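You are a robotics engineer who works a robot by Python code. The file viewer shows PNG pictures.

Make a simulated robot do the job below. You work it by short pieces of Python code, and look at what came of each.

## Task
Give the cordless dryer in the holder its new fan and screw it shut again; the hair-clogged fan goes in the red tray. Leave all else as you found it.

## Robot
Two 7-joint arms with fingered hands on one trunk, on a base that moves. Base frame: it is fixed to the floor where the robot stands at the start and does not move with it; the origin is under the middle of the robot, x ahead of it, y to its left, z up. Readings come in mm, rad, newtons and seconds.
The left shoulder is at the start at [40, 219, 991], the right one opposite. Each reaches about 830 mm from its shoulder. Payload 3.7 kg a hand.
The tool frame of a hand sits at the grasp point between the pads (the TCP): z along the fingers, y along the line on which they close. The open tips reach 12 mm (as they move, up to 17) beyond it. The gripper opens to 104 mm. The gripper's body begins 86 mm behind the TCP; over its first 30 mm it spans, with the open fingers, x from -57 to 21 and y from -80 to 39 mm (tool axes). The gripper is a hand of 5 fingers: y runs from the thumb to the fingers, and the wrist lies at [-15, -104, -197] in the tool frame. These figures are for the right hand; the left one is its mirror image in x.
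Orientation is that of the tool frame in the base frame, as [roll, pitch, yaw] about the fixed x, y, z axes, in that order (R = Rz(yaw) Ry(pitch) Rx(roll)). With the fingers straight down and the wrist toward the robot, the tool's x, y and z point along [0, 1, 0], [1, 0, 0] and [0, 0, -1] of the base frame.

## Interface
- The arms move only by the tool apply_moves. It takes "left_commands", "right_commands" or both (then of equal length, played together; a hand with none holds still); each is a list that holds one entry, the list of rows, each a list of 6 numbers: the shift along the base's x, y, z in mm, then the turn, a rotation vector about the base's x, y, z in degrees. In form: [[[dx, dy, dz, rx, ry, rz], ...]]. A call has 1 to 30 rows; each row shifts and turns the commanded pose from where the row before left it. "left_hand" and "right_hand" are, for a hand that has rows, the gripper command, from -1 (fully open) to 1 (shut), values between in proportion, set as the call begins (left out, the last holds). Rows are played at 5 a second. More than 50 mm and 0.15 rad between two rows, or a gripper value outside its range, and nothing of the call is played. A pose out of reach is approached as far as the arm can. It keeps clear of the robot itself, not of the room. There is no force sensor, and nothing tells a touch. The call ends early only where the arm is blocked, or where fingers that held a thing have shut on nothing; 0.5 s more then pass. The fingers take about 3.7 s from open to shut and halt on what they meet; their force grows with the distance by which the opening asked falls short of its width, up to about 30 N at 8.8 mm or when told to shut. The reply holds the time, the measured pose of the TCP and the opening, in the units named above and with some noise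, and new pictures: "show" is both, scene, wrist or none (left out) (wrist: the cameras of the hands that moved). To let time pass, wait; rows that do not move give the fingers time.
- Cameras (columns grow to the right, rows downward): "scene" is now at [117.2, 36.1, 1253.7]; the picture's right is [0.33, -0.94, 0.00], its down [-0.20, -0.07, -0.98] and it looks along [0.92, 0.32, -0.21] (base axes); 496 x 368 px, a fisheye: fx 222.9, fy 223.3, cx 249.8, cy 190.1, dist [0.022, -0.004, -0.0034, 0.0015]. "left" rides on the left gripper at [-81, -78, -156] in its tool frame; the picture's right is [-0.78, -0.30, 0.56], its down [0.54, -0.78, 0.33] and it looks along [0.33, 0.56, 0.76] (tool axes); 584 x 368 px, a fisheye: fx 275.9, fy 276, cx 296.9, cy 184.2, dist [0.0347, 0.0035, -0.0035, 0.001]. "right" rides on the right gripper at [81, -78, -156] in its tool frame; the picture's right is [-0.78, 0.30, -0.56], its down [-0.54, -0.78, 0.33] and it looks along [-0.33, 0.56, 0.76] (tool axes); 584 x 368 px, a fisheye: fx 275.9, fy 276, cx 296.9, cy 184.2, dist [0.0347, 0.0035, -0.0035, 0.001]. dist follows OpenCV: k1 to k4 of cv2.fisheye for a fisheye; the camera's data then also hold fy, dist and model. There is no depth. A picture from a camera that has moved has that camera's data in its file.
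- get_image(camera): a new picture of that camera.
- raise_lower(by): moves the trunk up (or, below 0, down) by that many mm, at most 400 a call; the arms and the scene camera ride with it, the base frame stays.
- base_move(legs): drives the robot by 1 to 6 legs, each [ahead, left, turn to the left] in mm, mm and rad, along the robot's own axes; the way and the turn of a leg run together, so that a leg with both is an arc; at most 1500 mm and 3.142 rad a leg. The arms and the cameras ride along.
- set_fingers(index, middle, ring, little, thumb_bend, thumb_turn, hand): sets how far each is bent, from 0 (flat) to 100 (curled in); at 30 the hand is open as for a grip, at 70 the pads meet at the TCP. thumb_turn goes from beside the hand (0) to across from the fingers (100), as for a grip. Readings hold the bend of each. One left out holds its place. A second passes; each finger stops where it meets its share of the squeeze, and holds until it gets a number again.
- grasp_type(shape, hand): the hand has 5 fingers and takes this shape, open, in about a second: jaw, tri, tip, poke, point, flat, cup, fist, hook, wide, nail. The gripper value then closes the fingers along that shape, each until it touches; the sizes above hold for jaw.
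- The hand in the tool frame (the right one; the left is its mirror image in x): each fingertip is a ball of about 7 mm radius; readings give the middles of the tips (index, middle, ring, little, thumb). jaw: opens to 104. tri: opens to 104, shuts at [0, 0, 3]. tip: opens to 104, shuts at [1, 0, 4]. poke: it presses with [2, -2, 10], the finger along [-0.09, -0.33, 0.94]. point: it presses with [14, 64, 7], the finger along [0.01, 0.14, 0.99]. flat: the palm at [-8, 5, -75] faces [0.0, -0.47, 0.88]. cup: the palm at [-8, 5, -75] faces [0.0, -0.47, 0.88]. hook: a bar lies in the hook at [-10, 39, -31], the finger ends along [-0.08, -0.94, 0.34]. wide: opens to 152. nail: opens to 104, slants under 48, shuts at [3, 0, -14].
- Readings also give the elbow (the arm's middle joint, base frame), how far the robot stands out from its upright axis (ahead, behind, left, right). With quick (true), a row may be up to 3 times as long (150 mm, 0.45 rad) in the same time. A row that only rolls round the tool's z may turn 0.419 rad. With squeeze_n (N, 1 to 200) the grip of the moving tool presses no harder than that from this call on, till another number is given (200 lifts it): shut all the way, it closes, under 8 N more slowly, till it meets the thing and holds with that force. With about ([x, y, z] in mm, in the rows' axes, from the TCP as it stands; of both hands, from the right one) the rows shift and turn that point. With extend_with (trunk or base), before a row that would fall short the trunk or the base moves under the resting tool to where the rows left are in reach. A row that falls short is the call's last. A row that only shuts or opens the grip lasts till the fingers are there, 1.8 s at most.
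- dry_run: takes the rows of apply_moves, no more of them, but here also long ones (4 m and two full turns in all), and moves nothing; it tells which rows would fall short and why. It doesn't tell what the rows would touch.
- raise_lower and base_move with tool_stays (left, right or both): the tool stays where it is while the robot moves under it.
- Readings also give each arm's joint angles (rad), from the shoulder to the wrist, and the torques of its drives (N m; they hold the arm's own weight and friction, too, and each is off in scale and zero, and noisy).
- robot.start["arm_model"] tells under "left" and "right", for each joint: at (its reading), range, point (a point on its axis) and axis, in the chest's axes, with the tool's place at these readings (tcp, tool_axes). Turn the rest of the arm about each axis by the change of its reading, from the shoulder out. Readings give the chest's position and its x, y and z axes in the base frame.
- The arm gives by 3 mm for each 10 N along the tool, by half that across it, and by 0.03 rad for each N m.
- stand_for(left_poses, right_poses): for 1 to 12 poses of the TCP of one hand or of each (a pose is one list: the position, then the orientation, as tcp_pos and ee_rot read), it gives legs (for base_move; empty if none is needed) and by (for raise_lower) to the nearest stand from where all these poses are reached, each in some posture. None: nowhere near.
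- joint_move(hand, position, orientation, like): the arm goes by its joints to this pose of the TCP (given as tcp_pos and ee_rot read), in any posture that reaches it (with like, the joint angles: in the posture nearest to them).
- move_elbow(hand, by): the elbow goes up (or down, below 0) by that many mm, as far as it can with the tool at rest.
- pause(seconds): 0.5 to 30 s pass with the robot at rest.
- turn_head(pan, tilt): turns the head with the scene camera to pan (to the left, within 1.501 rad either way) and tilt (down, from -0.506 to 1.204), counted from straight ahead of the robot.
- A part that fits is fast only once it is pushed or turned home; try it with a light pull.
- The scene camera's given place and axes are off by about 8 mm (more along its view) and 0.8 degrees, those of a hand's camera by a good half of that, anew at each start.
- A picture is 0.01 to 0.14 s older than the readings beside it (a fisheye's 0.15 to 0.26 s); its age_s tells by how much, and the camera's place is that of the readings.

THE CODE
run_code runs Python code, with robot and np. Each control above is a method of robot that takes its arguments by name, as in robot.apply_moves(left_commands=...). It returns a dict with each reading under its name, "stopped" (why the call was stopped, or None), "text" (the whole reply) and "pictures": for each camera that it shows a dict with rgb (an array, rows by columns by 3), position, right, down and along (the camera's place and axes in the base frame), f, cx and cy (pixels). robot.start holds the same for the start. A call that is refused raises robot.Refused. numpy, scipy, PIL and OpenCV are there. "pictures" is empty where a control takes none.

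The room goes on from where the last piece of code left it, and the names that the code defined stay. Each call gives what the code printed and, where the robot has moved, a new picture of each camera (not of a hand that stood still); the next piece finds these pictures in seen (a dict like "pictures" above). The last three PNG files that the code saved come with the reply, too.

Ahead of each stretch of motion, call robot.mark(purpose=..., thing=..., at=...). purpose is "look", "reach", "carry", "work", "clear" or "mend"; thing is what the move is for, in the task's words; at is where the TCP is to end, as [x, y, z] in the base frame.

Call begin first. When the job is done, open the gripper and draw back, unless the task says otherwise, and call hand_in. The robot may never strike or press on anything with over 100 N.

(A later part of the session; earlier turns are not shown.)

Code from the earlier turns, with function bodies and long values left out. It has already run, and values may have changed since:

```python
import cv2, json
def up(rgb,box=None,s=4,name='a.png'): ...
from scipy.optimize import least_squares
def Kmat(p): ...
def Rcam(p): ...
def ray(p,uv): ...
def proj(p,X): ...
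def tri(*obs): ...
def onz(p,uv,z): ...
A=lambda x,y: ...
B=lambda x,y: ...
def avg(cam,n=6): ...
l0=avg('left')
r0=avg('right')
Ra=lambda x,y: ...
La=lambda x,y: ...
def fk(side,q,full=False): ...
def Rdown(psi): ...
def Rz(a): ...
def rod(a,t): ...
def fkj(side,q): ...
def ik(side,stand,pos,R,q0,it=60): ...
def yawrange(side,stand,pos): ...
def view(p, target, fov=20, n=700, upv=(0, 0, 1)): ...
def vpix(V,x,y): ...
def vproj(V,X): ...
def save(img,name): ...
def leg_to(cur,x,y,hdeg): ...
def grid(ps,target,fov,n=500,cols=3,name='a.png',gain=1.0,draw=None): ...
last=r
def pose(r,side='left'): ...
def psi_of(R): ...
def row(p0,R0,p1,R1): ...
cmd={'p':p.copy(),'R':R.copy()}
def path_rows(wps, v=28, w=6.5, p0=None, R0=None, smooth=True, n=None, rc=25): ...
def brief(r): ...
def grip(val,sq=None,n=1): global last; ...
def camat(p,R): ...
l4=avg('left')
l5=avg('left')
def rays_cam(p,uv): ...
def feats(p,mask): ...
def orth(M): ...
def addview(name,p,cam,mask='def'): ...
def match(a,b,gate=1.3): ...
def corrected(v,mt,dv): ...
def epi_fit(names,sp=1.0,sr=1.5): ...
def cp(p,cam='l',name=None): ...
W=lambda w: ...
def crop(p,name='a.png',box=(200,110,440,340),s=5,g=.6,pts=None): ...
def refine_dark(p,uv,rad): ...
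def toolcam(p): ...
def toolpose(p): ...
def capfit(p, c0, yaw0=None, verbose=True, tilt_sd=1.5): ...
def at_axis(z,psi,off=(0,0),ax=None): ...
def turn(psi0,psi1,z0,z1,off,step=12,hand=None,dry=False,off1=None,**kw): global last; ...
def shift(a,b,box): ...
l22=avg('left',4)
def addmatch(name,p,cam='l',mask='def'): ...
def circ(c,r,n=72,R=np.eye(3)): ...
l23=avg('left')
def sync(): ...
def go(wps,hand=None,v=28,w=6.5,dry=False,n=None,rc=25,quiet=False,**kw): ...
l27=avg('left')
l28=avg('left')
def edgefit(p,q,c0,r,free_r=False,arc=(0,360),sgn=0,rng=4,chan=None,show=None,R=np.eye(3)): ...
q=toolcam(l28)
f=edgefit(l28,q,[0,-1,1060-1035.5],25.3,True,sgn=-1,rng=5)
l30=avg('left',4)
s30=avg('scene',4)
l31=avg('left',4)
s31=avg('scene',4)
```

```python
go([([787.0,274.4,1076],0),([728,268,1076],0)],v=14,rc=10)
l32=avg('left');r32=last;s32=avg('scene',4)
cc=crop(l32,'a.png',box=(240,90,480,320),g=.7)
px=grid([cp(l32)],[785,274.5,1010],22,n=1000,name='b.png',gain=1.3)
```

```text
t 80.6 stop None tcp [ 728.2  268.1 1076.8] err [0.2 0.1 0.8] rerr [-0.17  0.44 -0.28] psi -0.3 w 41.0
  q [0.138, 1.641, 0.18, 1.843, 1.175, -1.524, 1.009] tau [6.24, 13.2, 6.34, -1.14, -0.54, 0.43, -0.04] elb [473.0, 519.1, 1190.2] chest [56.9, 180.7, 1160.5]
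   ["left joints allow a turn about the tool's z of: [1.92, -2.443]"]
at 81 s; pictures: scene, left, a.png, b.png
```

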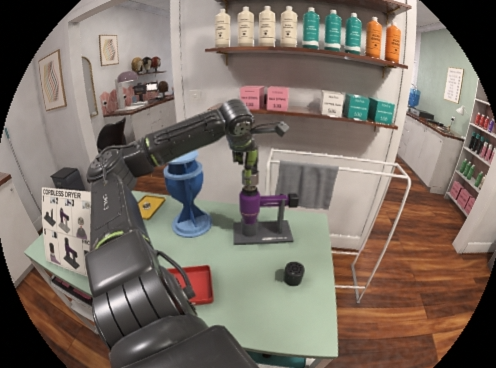

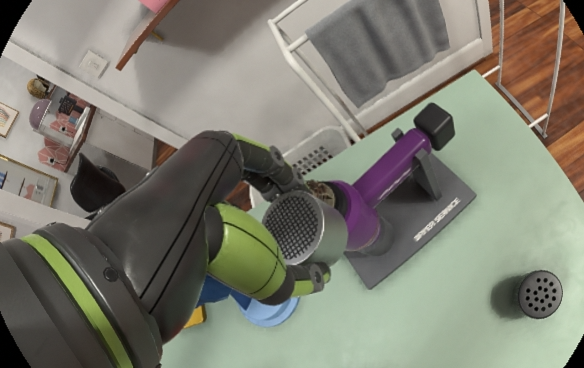

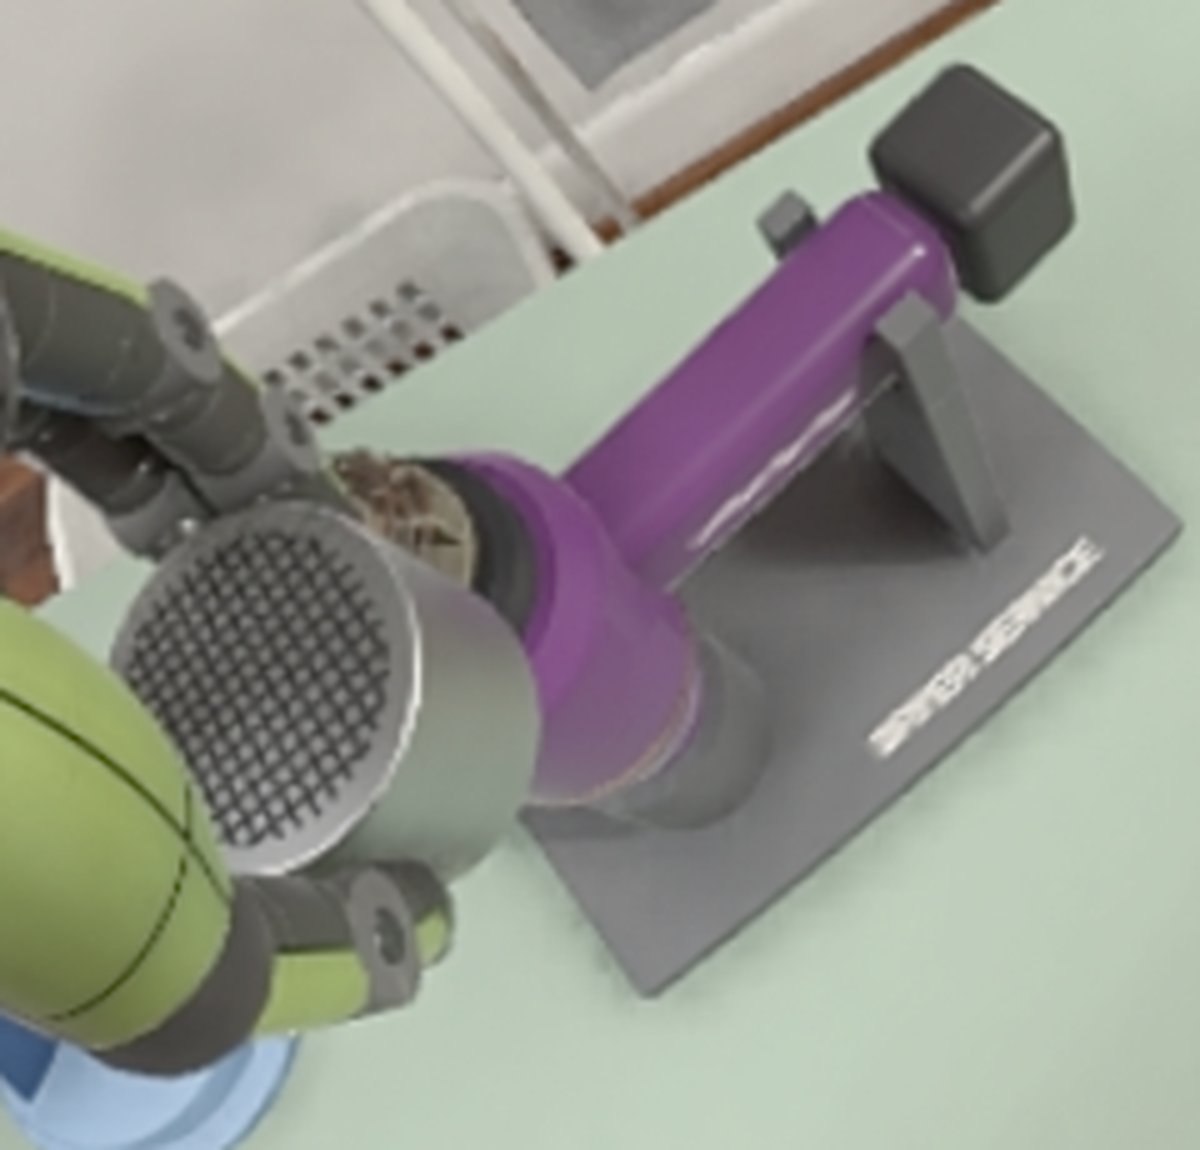

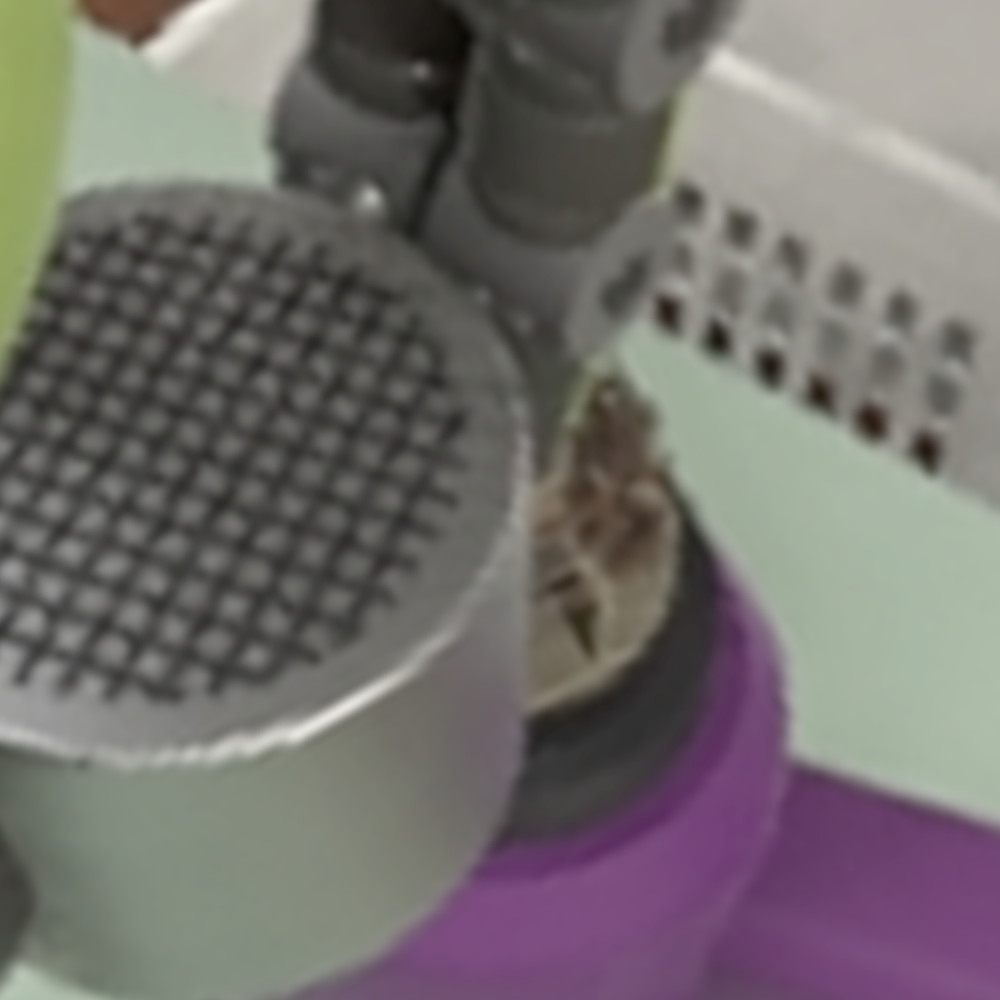

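```python
go([([610,215,870],0),([610,215,826],0)],v=28,rc=25)
r33=last;l33=avg('left',4)
go([([610,215,818.3],0)],n=3)
l34=avg('left',8);r34=last
print(shift(l33,l34,(280,195,345,265)))
px=grid([cp(l34)],[785,274.5,1005],16,n=1000,name='b.png',gain=1.3,draw=[circ([785,274.5,1000],25.3),circ([785,274.5,1020],20)])
crop(l34,'a.png',g=.8)
```

```text
t 83.5 stop None tcp [610.  214.5 826.2] err [ 0.  -0.5  0.2] rerr [-0.17  0.55 -0.05] psi -0.0 w 41.0
  q [-0.208, 1.002, 0.003, 2.211, 0.375, -1.543, 1.274] tau [4.54, 9.38, 5.02, 3.63, -0.7, 0.26, 0.02] elb [413.8, 505.5, 987.3] chest [57.1, 180.4, 1162.2]
   ["left joints allow a turn about the tool's z of: [3.665, -0.524]"]
t 84.6 stop None tcp [610.8 216.2 818.9] err [0.8 1.2 0.6] rerr [-0.17  0.49 -0.16] psi -0.2 w 41.8
  q [-0.216, 0.991, -0.005, 2.199, 0.358, -1.524, 1.274] tau [4.08, 8.86, 4.42, 3.0, -0.46, 0.03, -0.01] elb [412.6, 504.4, 987.0] chest [56.9, 180.3, 1162.2]
   ["left joints allow a turn about the tool's z of: [2.967, -0.524]"]
(array([-0.51,  0.45]), 0.989)
at 85 s; pictures: scene, left, b.png, a.png
```

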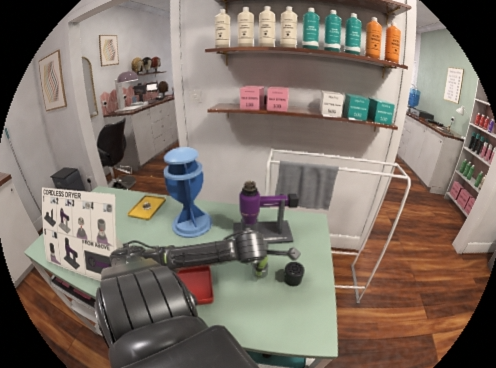

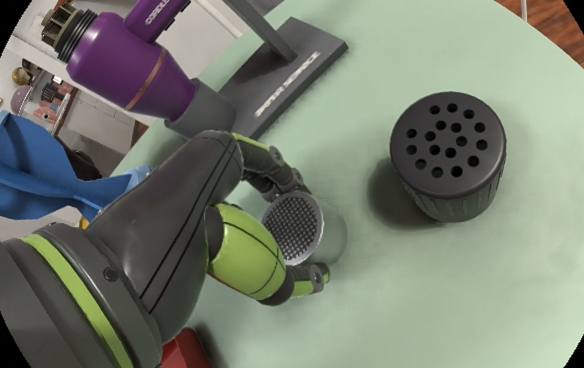

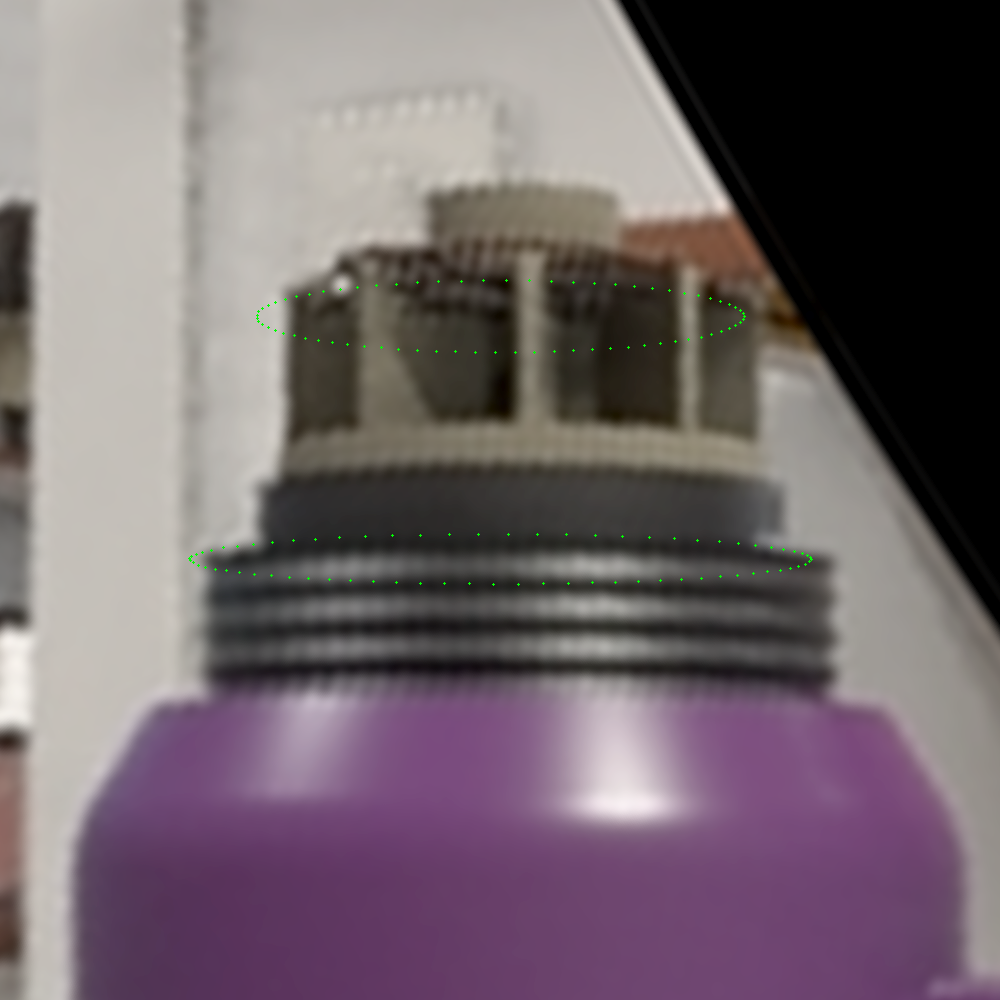

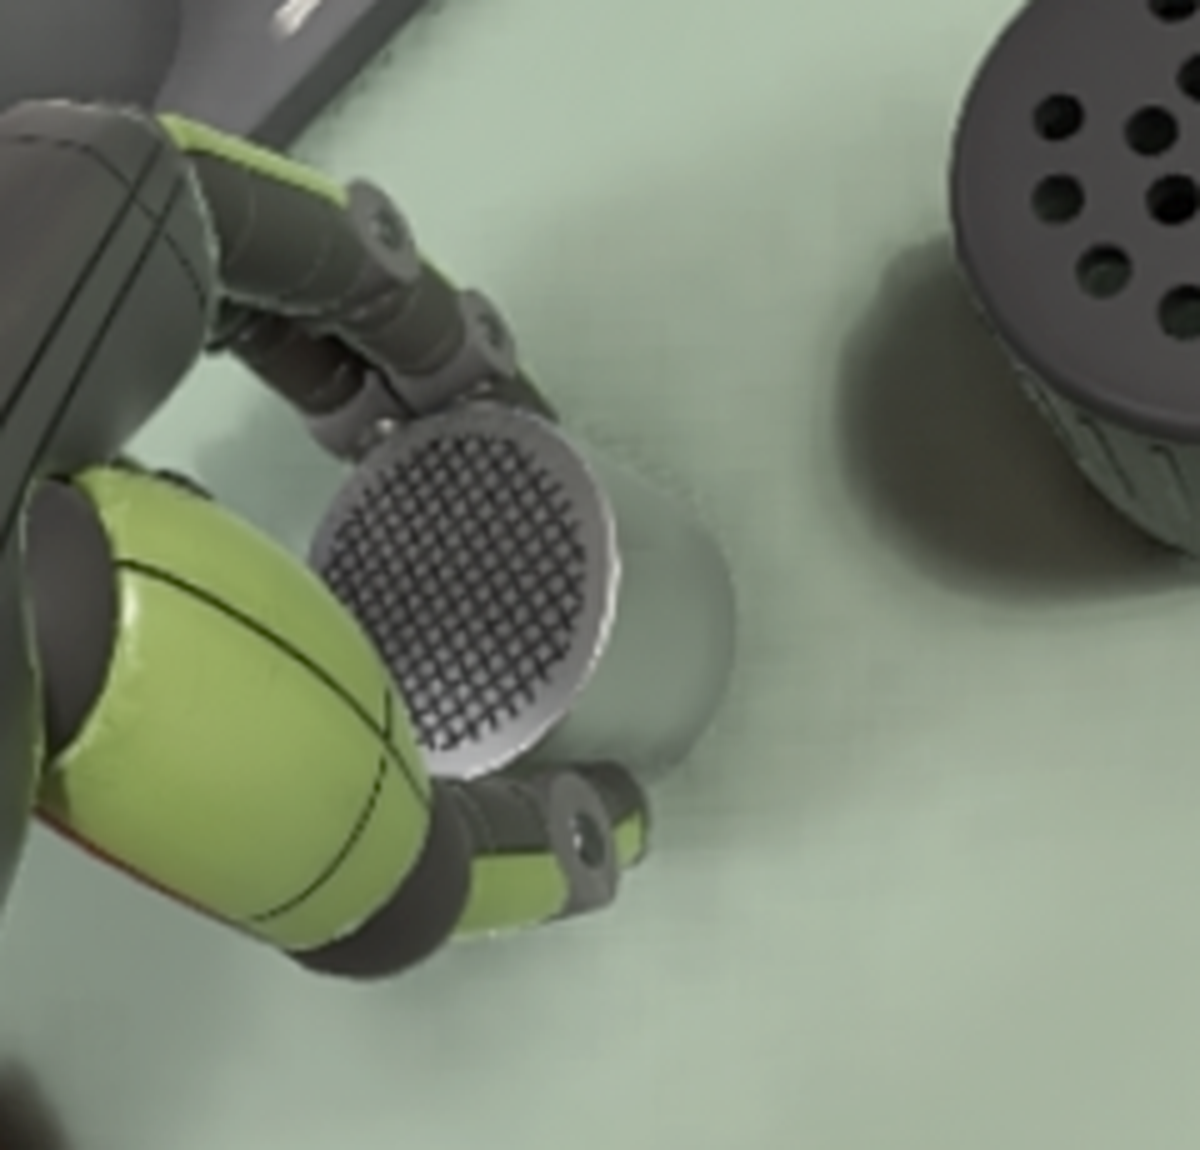

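```python
robot.mark(purpose="clear",thing="the dryer's filter cup",at=[610,215,870])
grip(W(68))
l35=avg('left',8);r35=last;FILTER_TABLE=(cmd['p'].copy(),0)
crop(l35,'c.png',g=.8)
robot.mark(purpose="reach",thing="the hair-clogged fan",at=[787,274,1020])
go([([610,215,880],0),([690,245,1075],0),([787,274.4,1075],0),([787,274.4,1052],0)],v=32,rc=22)
l36=avg('left',8);r36=last
crop(l36,'a.png',g=.8)
px=grid([cp(l36)],[785,274.5,1015],20,n=1000,name='b.png',gain=1.3)
```

```text
t 86.1 stop None tcp [610.6 216.5 818.4] err [0.6 1.5 0.1] rerr [-0.17  0.55 -0.05] psi -0.0 w 68.5
  q [-0.216, 0.991, -0.005, 2.199, 0.356, -1.524, 1.274] tau [5.16, 8.91, 4.68, 3.48, -0.7, 0.19, 0.04] elb [412.6, 504.4, 987.0] chest [57.0, 180.4, 1162.2]
   ["left joints allow a turn about the tool's z of: [2.967, -0.524]"]
   [44.0, 44.0, 96.0, 96.0, 44.0, 99.0] [[-9.1, 41.1, 4.6], [8.3, 41.8, 3.4], [25.1, -6.7, -57.7], [36.6, -7.6, -61.5], [-0.8, -42.4, 3.1]]
t 89.4 stop None tcp [ 788.2  275.4 1051.7] err [ 1.2  1.  -0.3] rerr [-0.17  0.55 -0.05] psi -0.0 w 68.5
  q [-0.18, 1.812, 0.227, 1.604, 1.304, -1.204, 0.955] tau [7.89, 12.81, 6.03, -1.66, -0.59, 0.34, -0.03] elb [476.6, 500.3, 1236.6] chest [57.9, 180.9, 1161.1]
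   ["left joints allow a turn about the tool's z of: [1.92, -1.92]"]
at 89 s; pictures: scene, left, c.png, a.png, b.png
```

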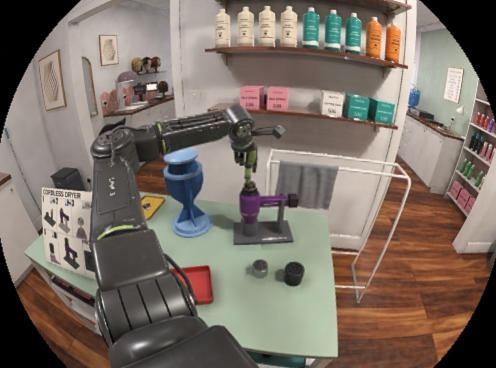

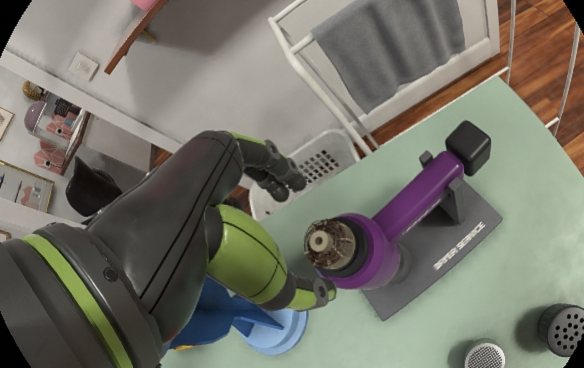

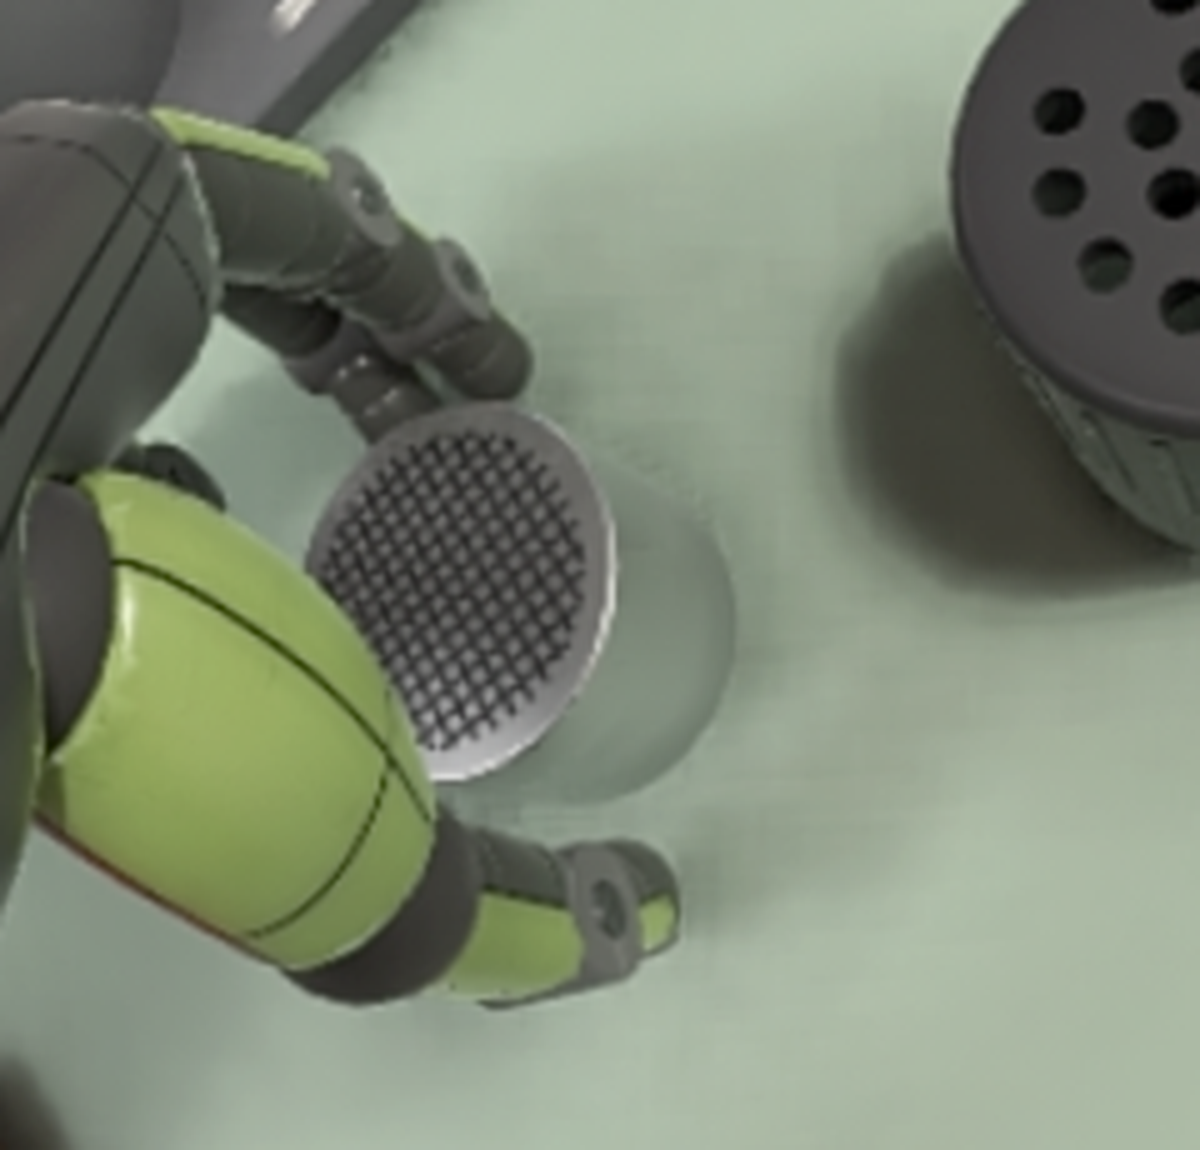

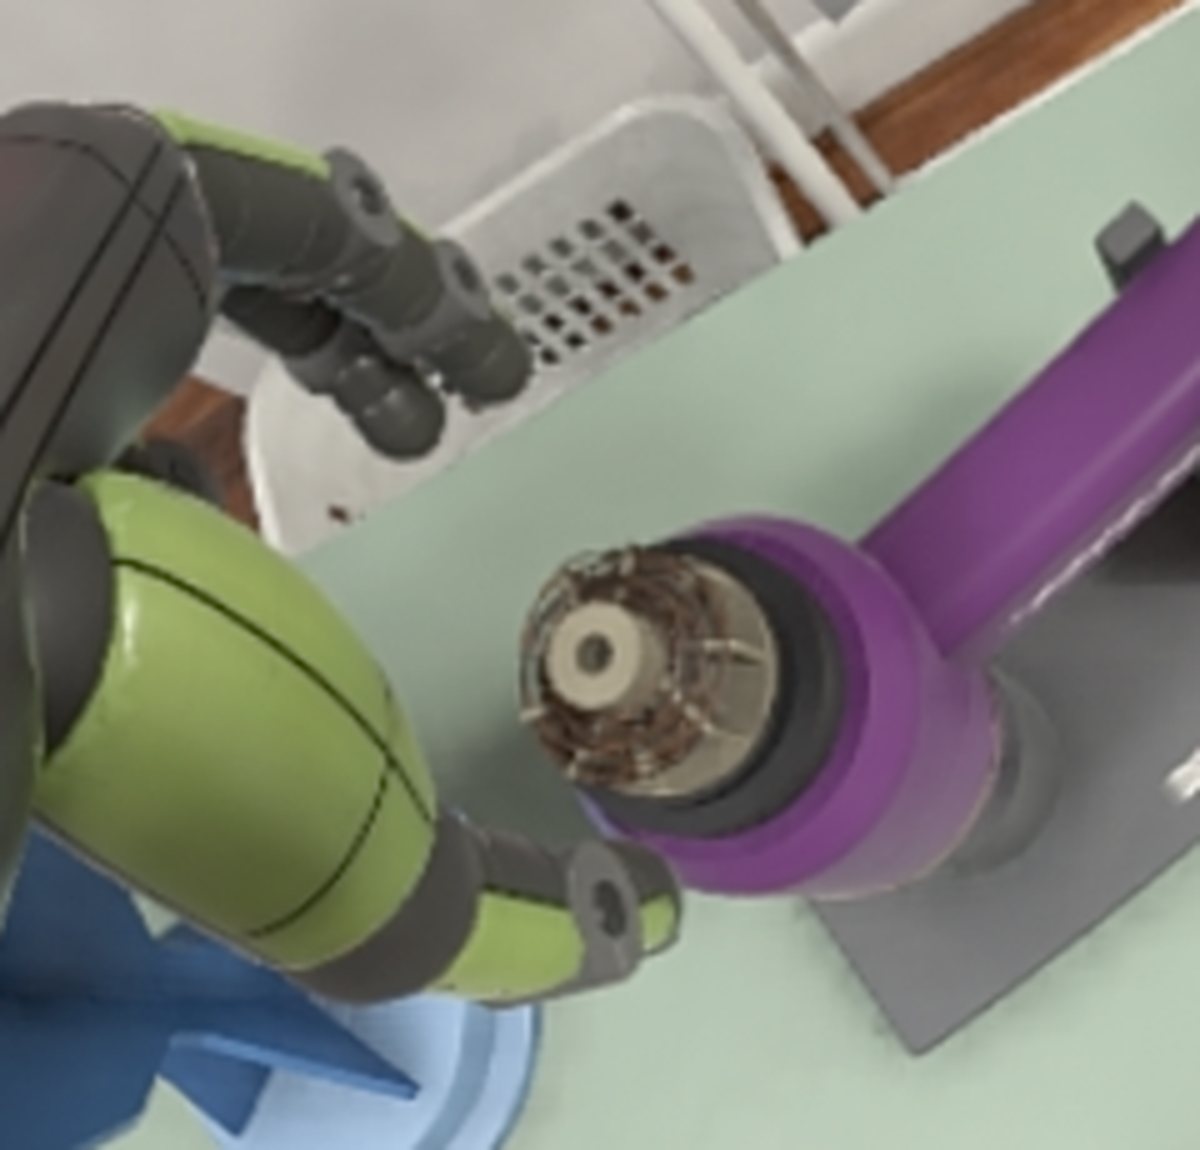

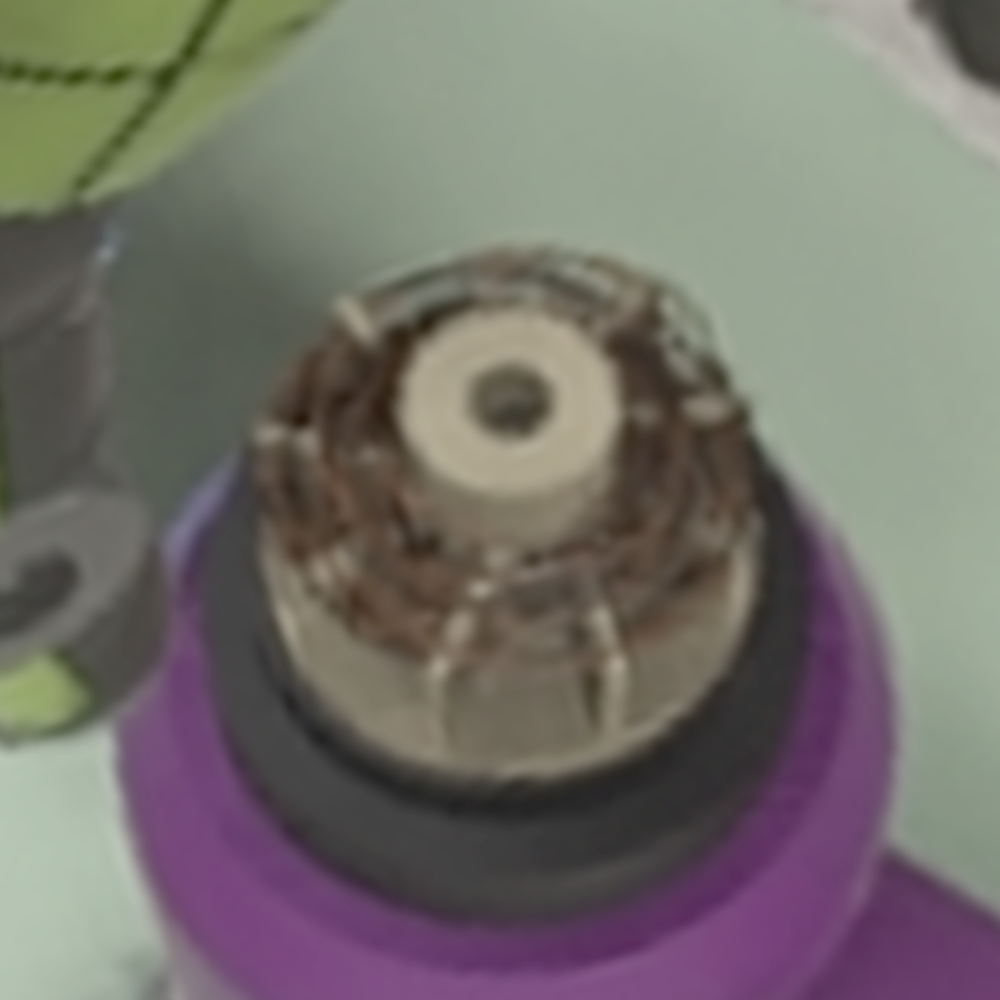

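```python
q=toolcam(l36)
hub=onz(q,px(510,401)[1],1052-1029.5);print('hub',hub)
for u in [(440,665),(618,655),(745,530),(740,405),(650,295),(340,305),(262,437),(290,575)]:
    X=onz(q,px(*u)[1],30)-hub;print(np.hypot(X[0],X[1]).round(1),np.degrees(np.arctan2(X[0],X[1])).round(), (np.degrees(np.arctan2(X[0],X[1]))%40).round())
f=edgefit(l36,q,hub,7.8,True,sgn=-1,rng=2,arc=(-45,135));print(f)
f2=edgefit(l36,q,[0,0,1052-1006.3],19.6,False,sgn=-1,rng=3,arc=(150,300));print(f2)
purple=lambda im:im[...,0]+im[...,2]-2*im[...,1]
f3=edgefit(l36,q,[0,0,1052-989],25.3,False,sgn=1,rng=3,arc=(140,310),chan=purple);print(f3)
crop(l36,'a.png',box=(280,195,400,300),s=9,g=.8,pts=[proj(q,circ(a[0],a[1])) for a in(f,f2,f3)])
```

```text
hub [ 0.3 -2.4 22.5]
19.1 -149.0 11.0
19.2 -109.0 11.0
19.2 -64.0 16.0
18.5 -30.0 10.0
18.4 9.0 9.0
19.0 91.0 11.0
19.2 133.0 13.0
19.7 170.0 10.0
(array([ 0.47, -2.35, 22.5 ]), 8.1, 0.14)
(array([-0.47, -2.85, 45.7 ]), 19.6, 0.11)
(array([-0.33, -3.14, 63.  ]), 25.3, 0.16)
at 89 s; pictures: a.png
```

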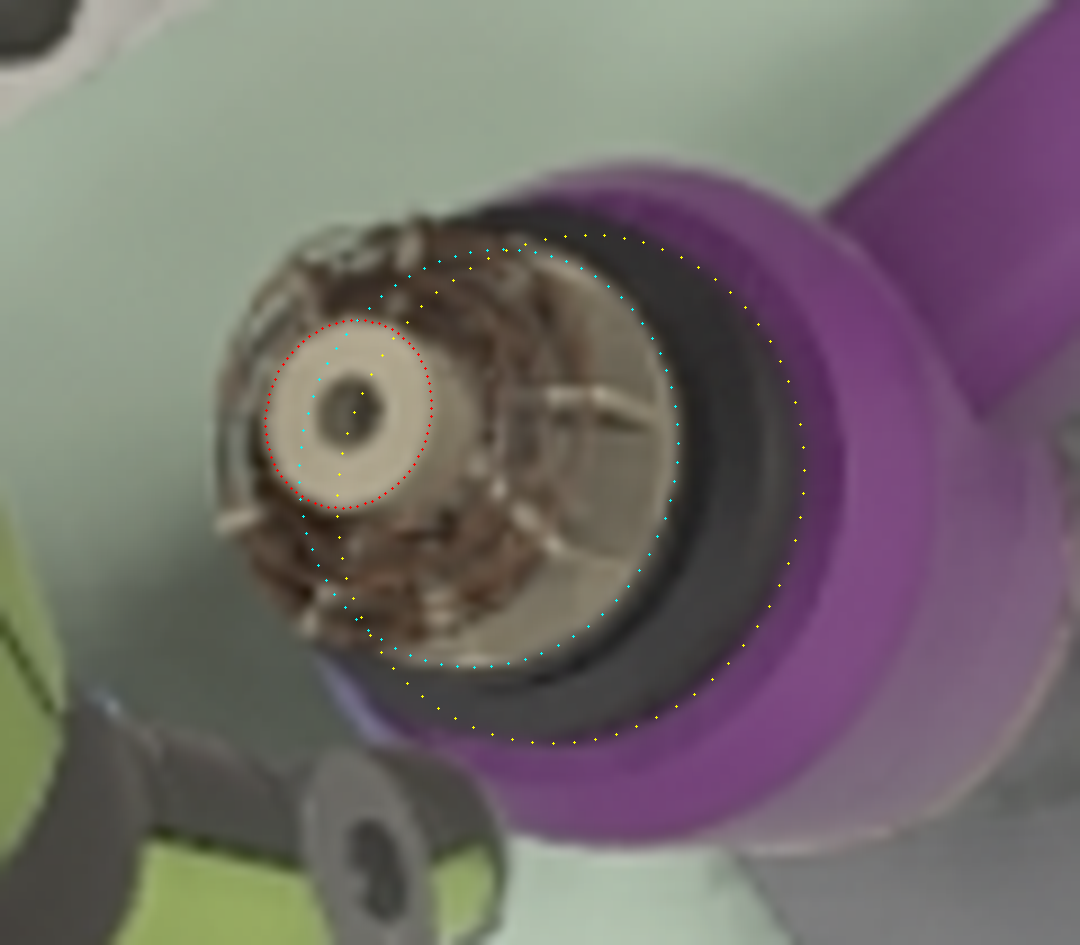

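```python
go([([786,274.5,1019.5],11)],hand=W(54),v=12,w=4)
l37=avg('left',8);r37=last
def fanfit(p,ztop,c0=(0,0),show='a.png',neckz=None,box=(250,170,400,310)):
    q=toolcam(p);f=edgefit(p,q,np.r_[c0,ztop],8.0,False,sgn=-1,rng=4,arc=(-45,135))
    f2=edgefit(p,q,np.r_[f[0][:2],ztop+23.2],19.6,False,sgn=-1,rng=3,arc=(150,260));fs=[f,f2]
    if neckz is not None: fs.append(edgefit(p,q,np.r_[f[0][:2],neckz],25.3,False,sgn=1,rng=3,arc=(140,280),chan=purple))
    print(fs)
    if show: crop(p,show,box=box,s=8,g=.8,pts=[proj(q,circ(a[0],a[1])) for a in fs])
    return fs
fanfit(l37,-10,(0,-1),neckz=1019.5-989)
```

```text
t 90.7 stop None tcp [ 785.6  275.9 1018.8] err [-0.4  1.4 -0.7] rerr [-0.11  0.25 -0.1 ] psi 10.9 w 53.6
  q [-0.291, 1.852, 0.213, 1.646, 1.225, -1.21, 1.251] tau [8.74, 12.41, 6.11, -2.16, -0.56, 0.18, -0.03] elb [482.3, 492.7, 1245.1] chest [57.8, 180.7, 1161.1]
   ["left joints allow a turn about the tool's z of: [2.094, -1.745]"]
[(array([  0.06,   0.74, -10.  ]), 8.0, 0.09), (array([-1.4 , -0.14, 13.2 ]), 19.6, 0.11), (array([-1.45, -0.8 , 30.5 ]), 25.3, 0.25)]
at 91 s; pictures: scene, left, a.png
```

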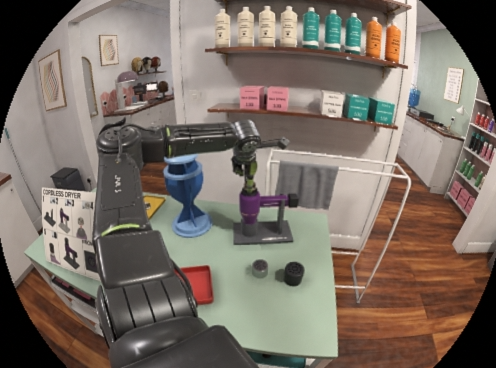

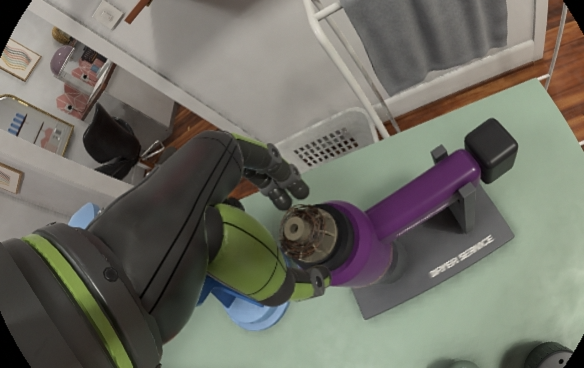

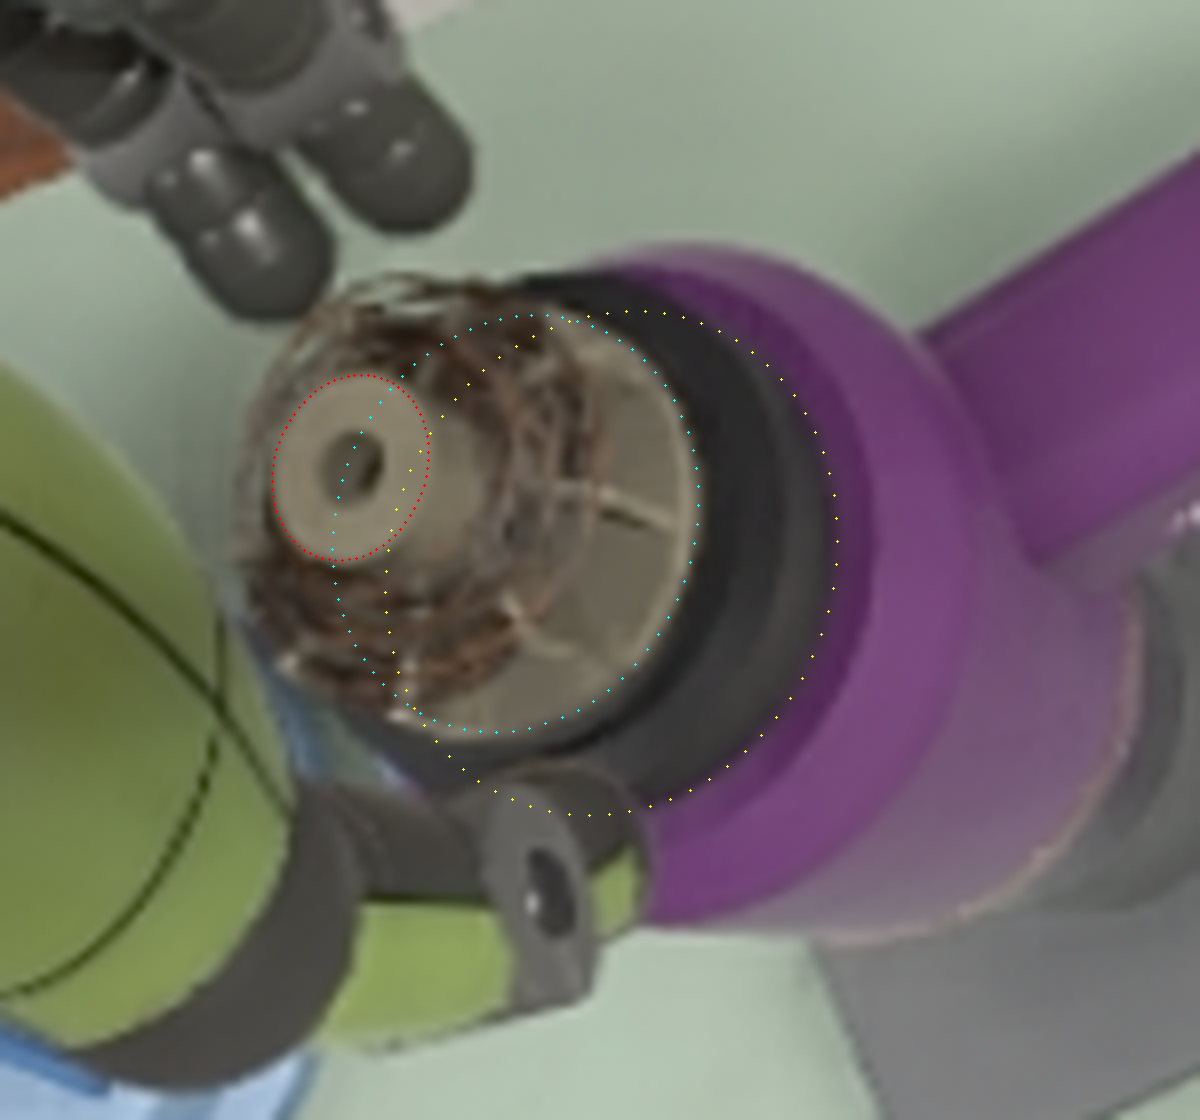

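```python
robot.mark(purpose="work",thing="pull the hair-clogged fan off its shaft",at=[786,274.5,1060])
grip(1,sq=15)
l38=avg('left',6);r38=last;s38=avg('scene',4);fanfit(l38,-10,(0,0),neckz=30.5,show='a.png')
go([([786,274.5,1025.5],11)],n=3)
l39=avg('left',6);r39=last;s39=avg('scene',4);fanfit(l39,-10,(0,0),neckz=36.5,show='b.png')
print(last['left_fingertips'])
print('scene body',shift(s38,s39,(236,200,264,222)),'battery',shift(s38,s39,(285,190,303,210)),'plate',shift(s38,s39,(230,232,296,248)))
```

```text
t 92.4 stop None tcp [ 785.6  275.8 1018.8] err [-0.4  1.3 -0.7] rerr [-0.11  0.25 -0.22] psi 10.8 w 32.2
  q [-0.291, 1.852, 0.213, 1.646, 1.225, -1.21, 1.25] tau [7.85, 12.92, 6.37, -2.3, -0.59, 0.28, 0.04] elb [482.3, 492.7, 1245.1] chest [57.8, 180.7, 1161.1]
   ["left joints allow a turn about the tool's z of: [2.094, -1.745]"]
   [58.0, 59.0, 98.0, 99.0, 58.0, 100.0] [[-8.3, 23.4, 4.4], [8.3, 21.1, 4.1], [25.2, -6.9, -60.5], [35.0, -9.1, -66.0], [0.9, -24.1, 3.0]]
[(array([  0.12,   0.39, -10.  ]), 8.0, 0.1), (array([-1.19, -0.79, 13.2 ]), 19.6, 0.09), (array([-1.52, -0.89, 30.5 ]), 25.3, 0.19)]
t 93.5 stop None tcp [ 785.2  276.  1027. ] err [-0.8  1.5  1.5] rerr [-0.18  0.35 -0.05] psi 11.0 w 32.1
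  q [-0.283, 1.862, 0.22, 1.642, 1.239, -1.222, 1.243] tau [8.63, 12.39, 6.5, -1.42, -0.48, 0.54, 0.09] elb [481.8, 488.1, 1250.1] chest [58.0, 181.2, 1161.1]
   ["left joints allow a turn about the tool's z of: [2.094, -1.745]"]
[(array([ -0.05,   0.26, -10.  ]), 8.0, 0.1), (array([-1.46, -0.84, 13.2 ]), 19.6, 0.13), (array([-1.53, -1.41, 36.5 ]), 25.3, 0.13)]
[[-8.3, 23.4, 4.4], [8.8, 21.7, 4.1], [25.2, -4.5, -65.3], [37.2, -6.2, -70.0], [0.0, -25.5, 3.1]]
scene body (array([ 0.13, -0.18]), 0.998) battery (array([0.23, 0.01]), 0.999) plate (array([0.1 , 0.03]), 0.999)
at 93 s; pictures: scene, left, a.png, b.png
```

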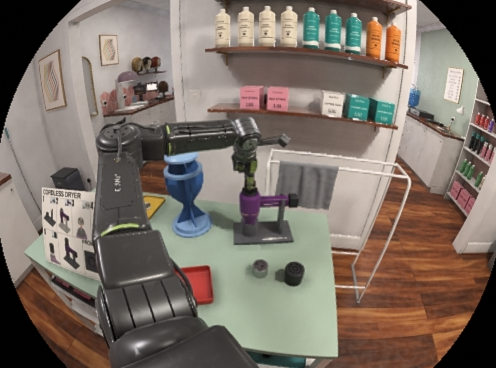

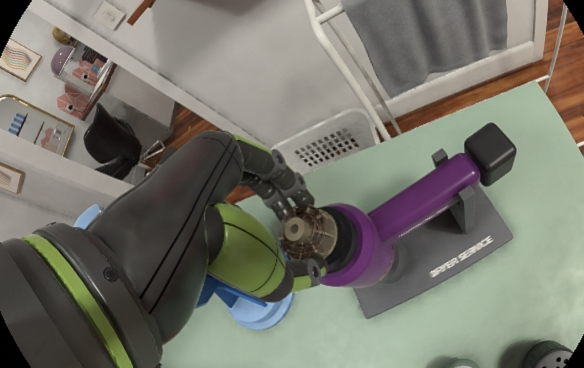

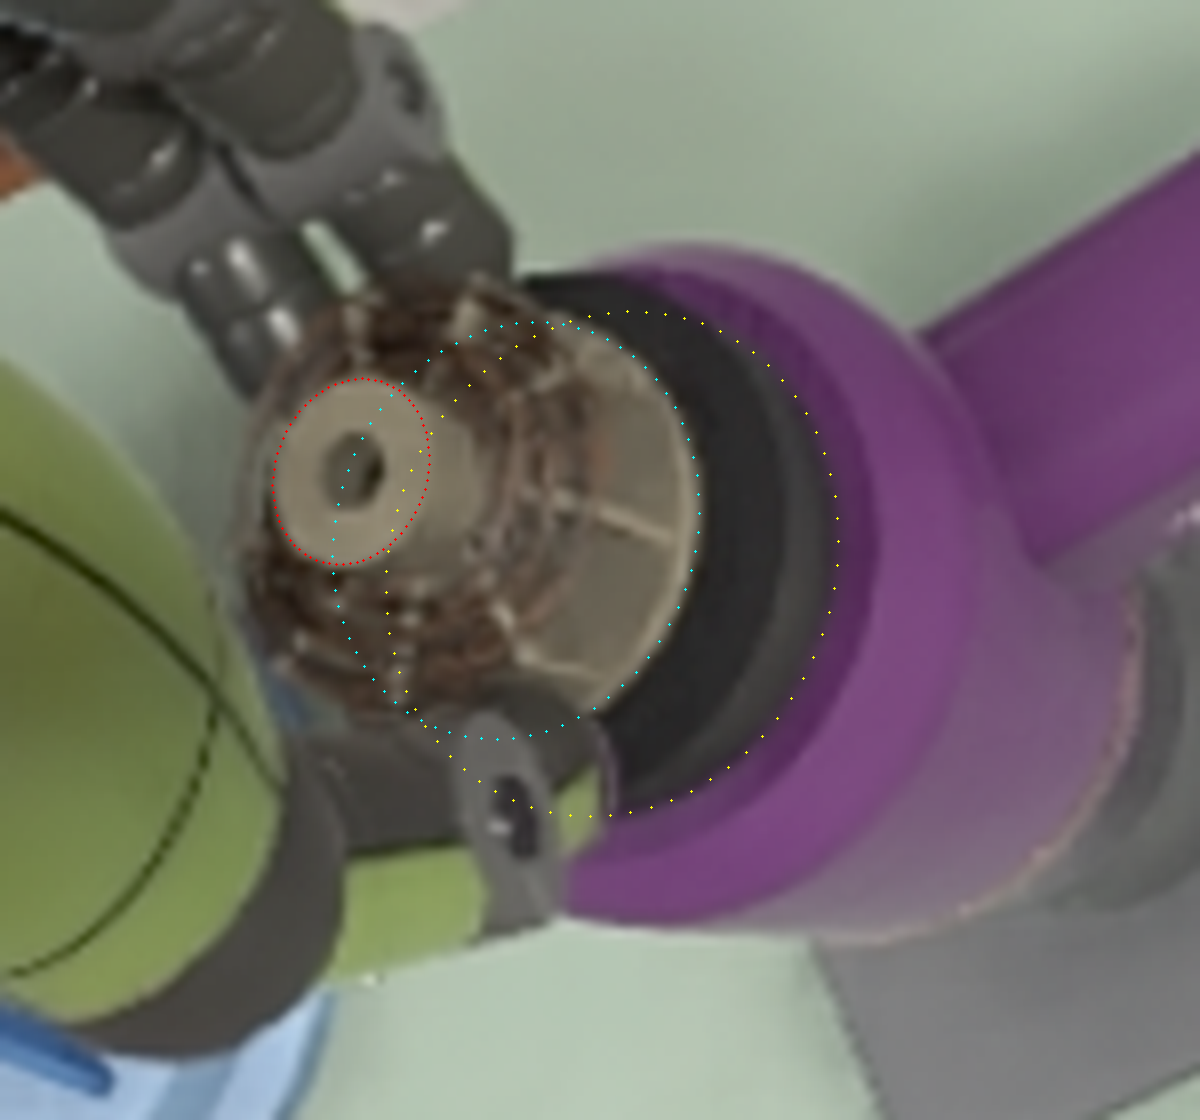

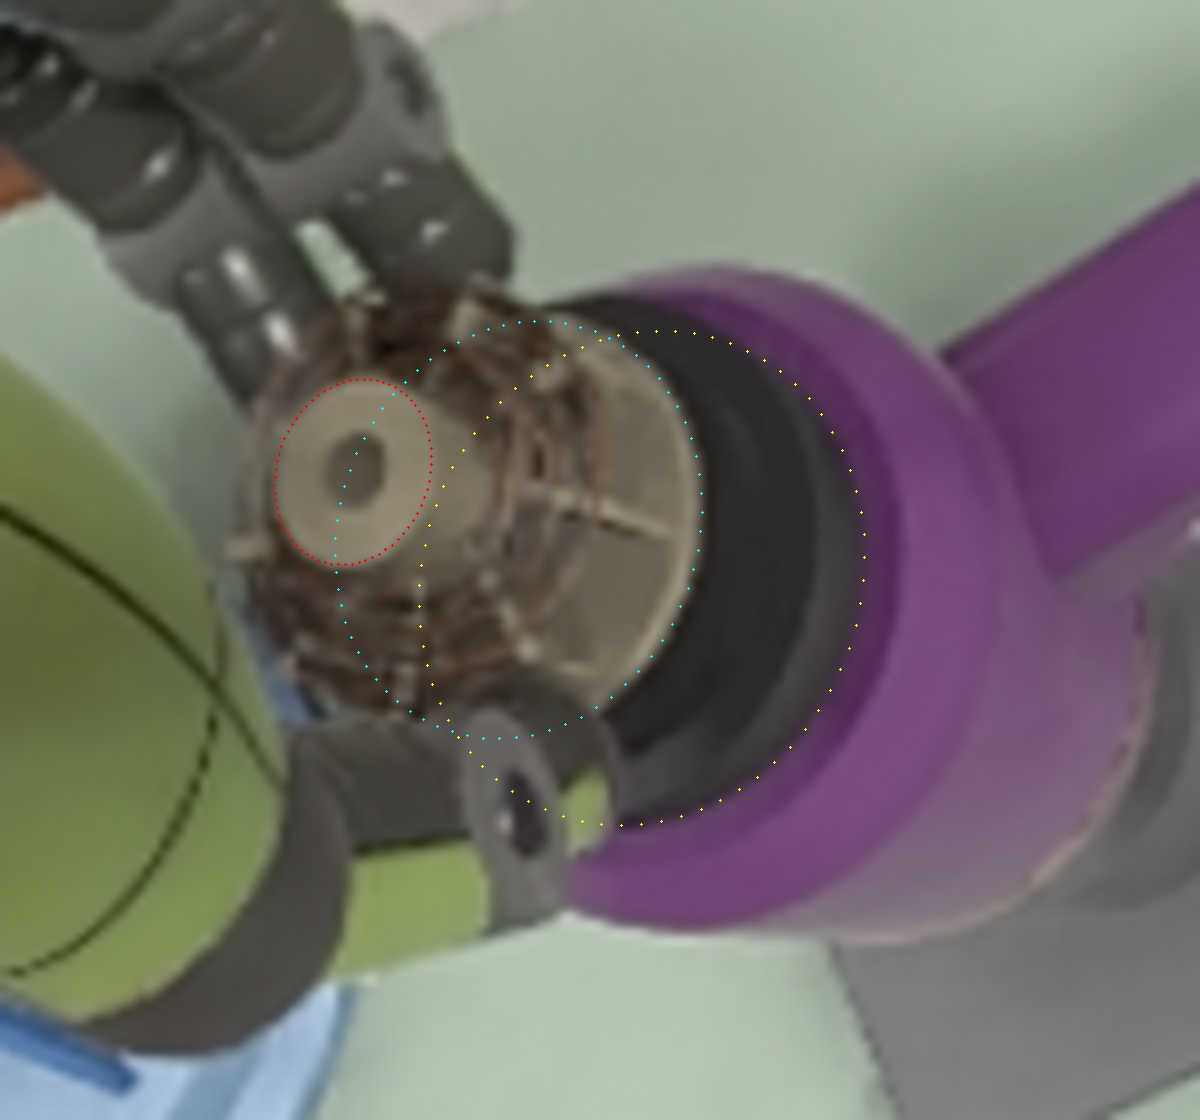

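```python
go([([786,274.5,1045],11)],v=8)
l40=avg('left',8);r40=last;fanfit(l40,-10,(0,0),neckz=56,show='a.png')
Zr=828
for nm,(pp,uvs) in dict(l0=(l0,[B(898,855),B(728,703),B(660,1093),B(532,930)]),r0=(r0,[(90,106),(110,65),(25,89),(50,49)])).items():
    print(nm,[onz(cp(pp),u,Zr) for u in uvs])
for a,b in zip([B(898,855),B(728,703),B(660,1093),B(532,930)],[(90,106),(110,65),(25,89),(50,49)]): print(tri((cp(l0),a),(cp(r0),b)))
print('BR',tri((cp(l0),B(728,703)),(cp(l4),(557,269)),(cp(l5),(568,159))),'BL',tri((cp(l0),B(532,930)),(cp(l4),(493,304)),(cp(l5),(537,235))))
up(l23['rgb'],(130,0,410,200),5,'b.png');up(l22['rgb'],(130,0,410,200),5,'c.png')
```

```text
t 94.5 stop None tcp [ 785.5  275.  1044.8] err [-0.5  0.5 -0.2] rerr [-0.18  0.35 -0.22] psi 10.8 w 30.8
  q [-0.265, 1.883, 0.236, 1.62, 1.276, -1.244, 1.21] tau [8.38, 12.54, 6.09, -2.49, -0.58, 0.17, -0.02] elb [482.3, 486.1, 1256.6] chest [57.8, 180.6, 1161.1]
   ["left joints allow a turn about the tool's z of: [2.094, -1.745]"]
[(array([ -0.69,   0.13, -10.  ]), 8.0, 0.17), (array([-1.59, -1.  , 13.2 ]), 19.6, 0.08), (array([ 0.66, -0.47, 56.  ]), 25.3, 0.18)]
l0 [array([462.4, 332. , 828. ]), array([583.7, 374.9, 828. ]), array([415.9, 486.3, 828. ]), array([530.4, 527.5, 828. ])]
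r0 [array([472.3, 331.9, 828. ]), array([586.7, 373.9, 828. ]), array([414.9, 484.1, 828. ]), array([529. , 525.8, 828. ])]
(array([466.4, 331. , 830.1]), [4.6, 4.6])
(array([588.5, 376.3, 823. ]), [1.3, 1.3])
(array([418.3, 490.7, 819.4]), [0.3, 0.3])
(array([532.9, 530.7, 822.4]), [0.6, 0.6])
BR (array([510.8, 342.5, 931.4]), [5.2, 15.9, 14.2]) BL (array([561.4, 415.6, 861.9]), [102.3, 50.6, 52.5])
at 95 s; pictures: scene, left, a.png, b.png, c.png
```

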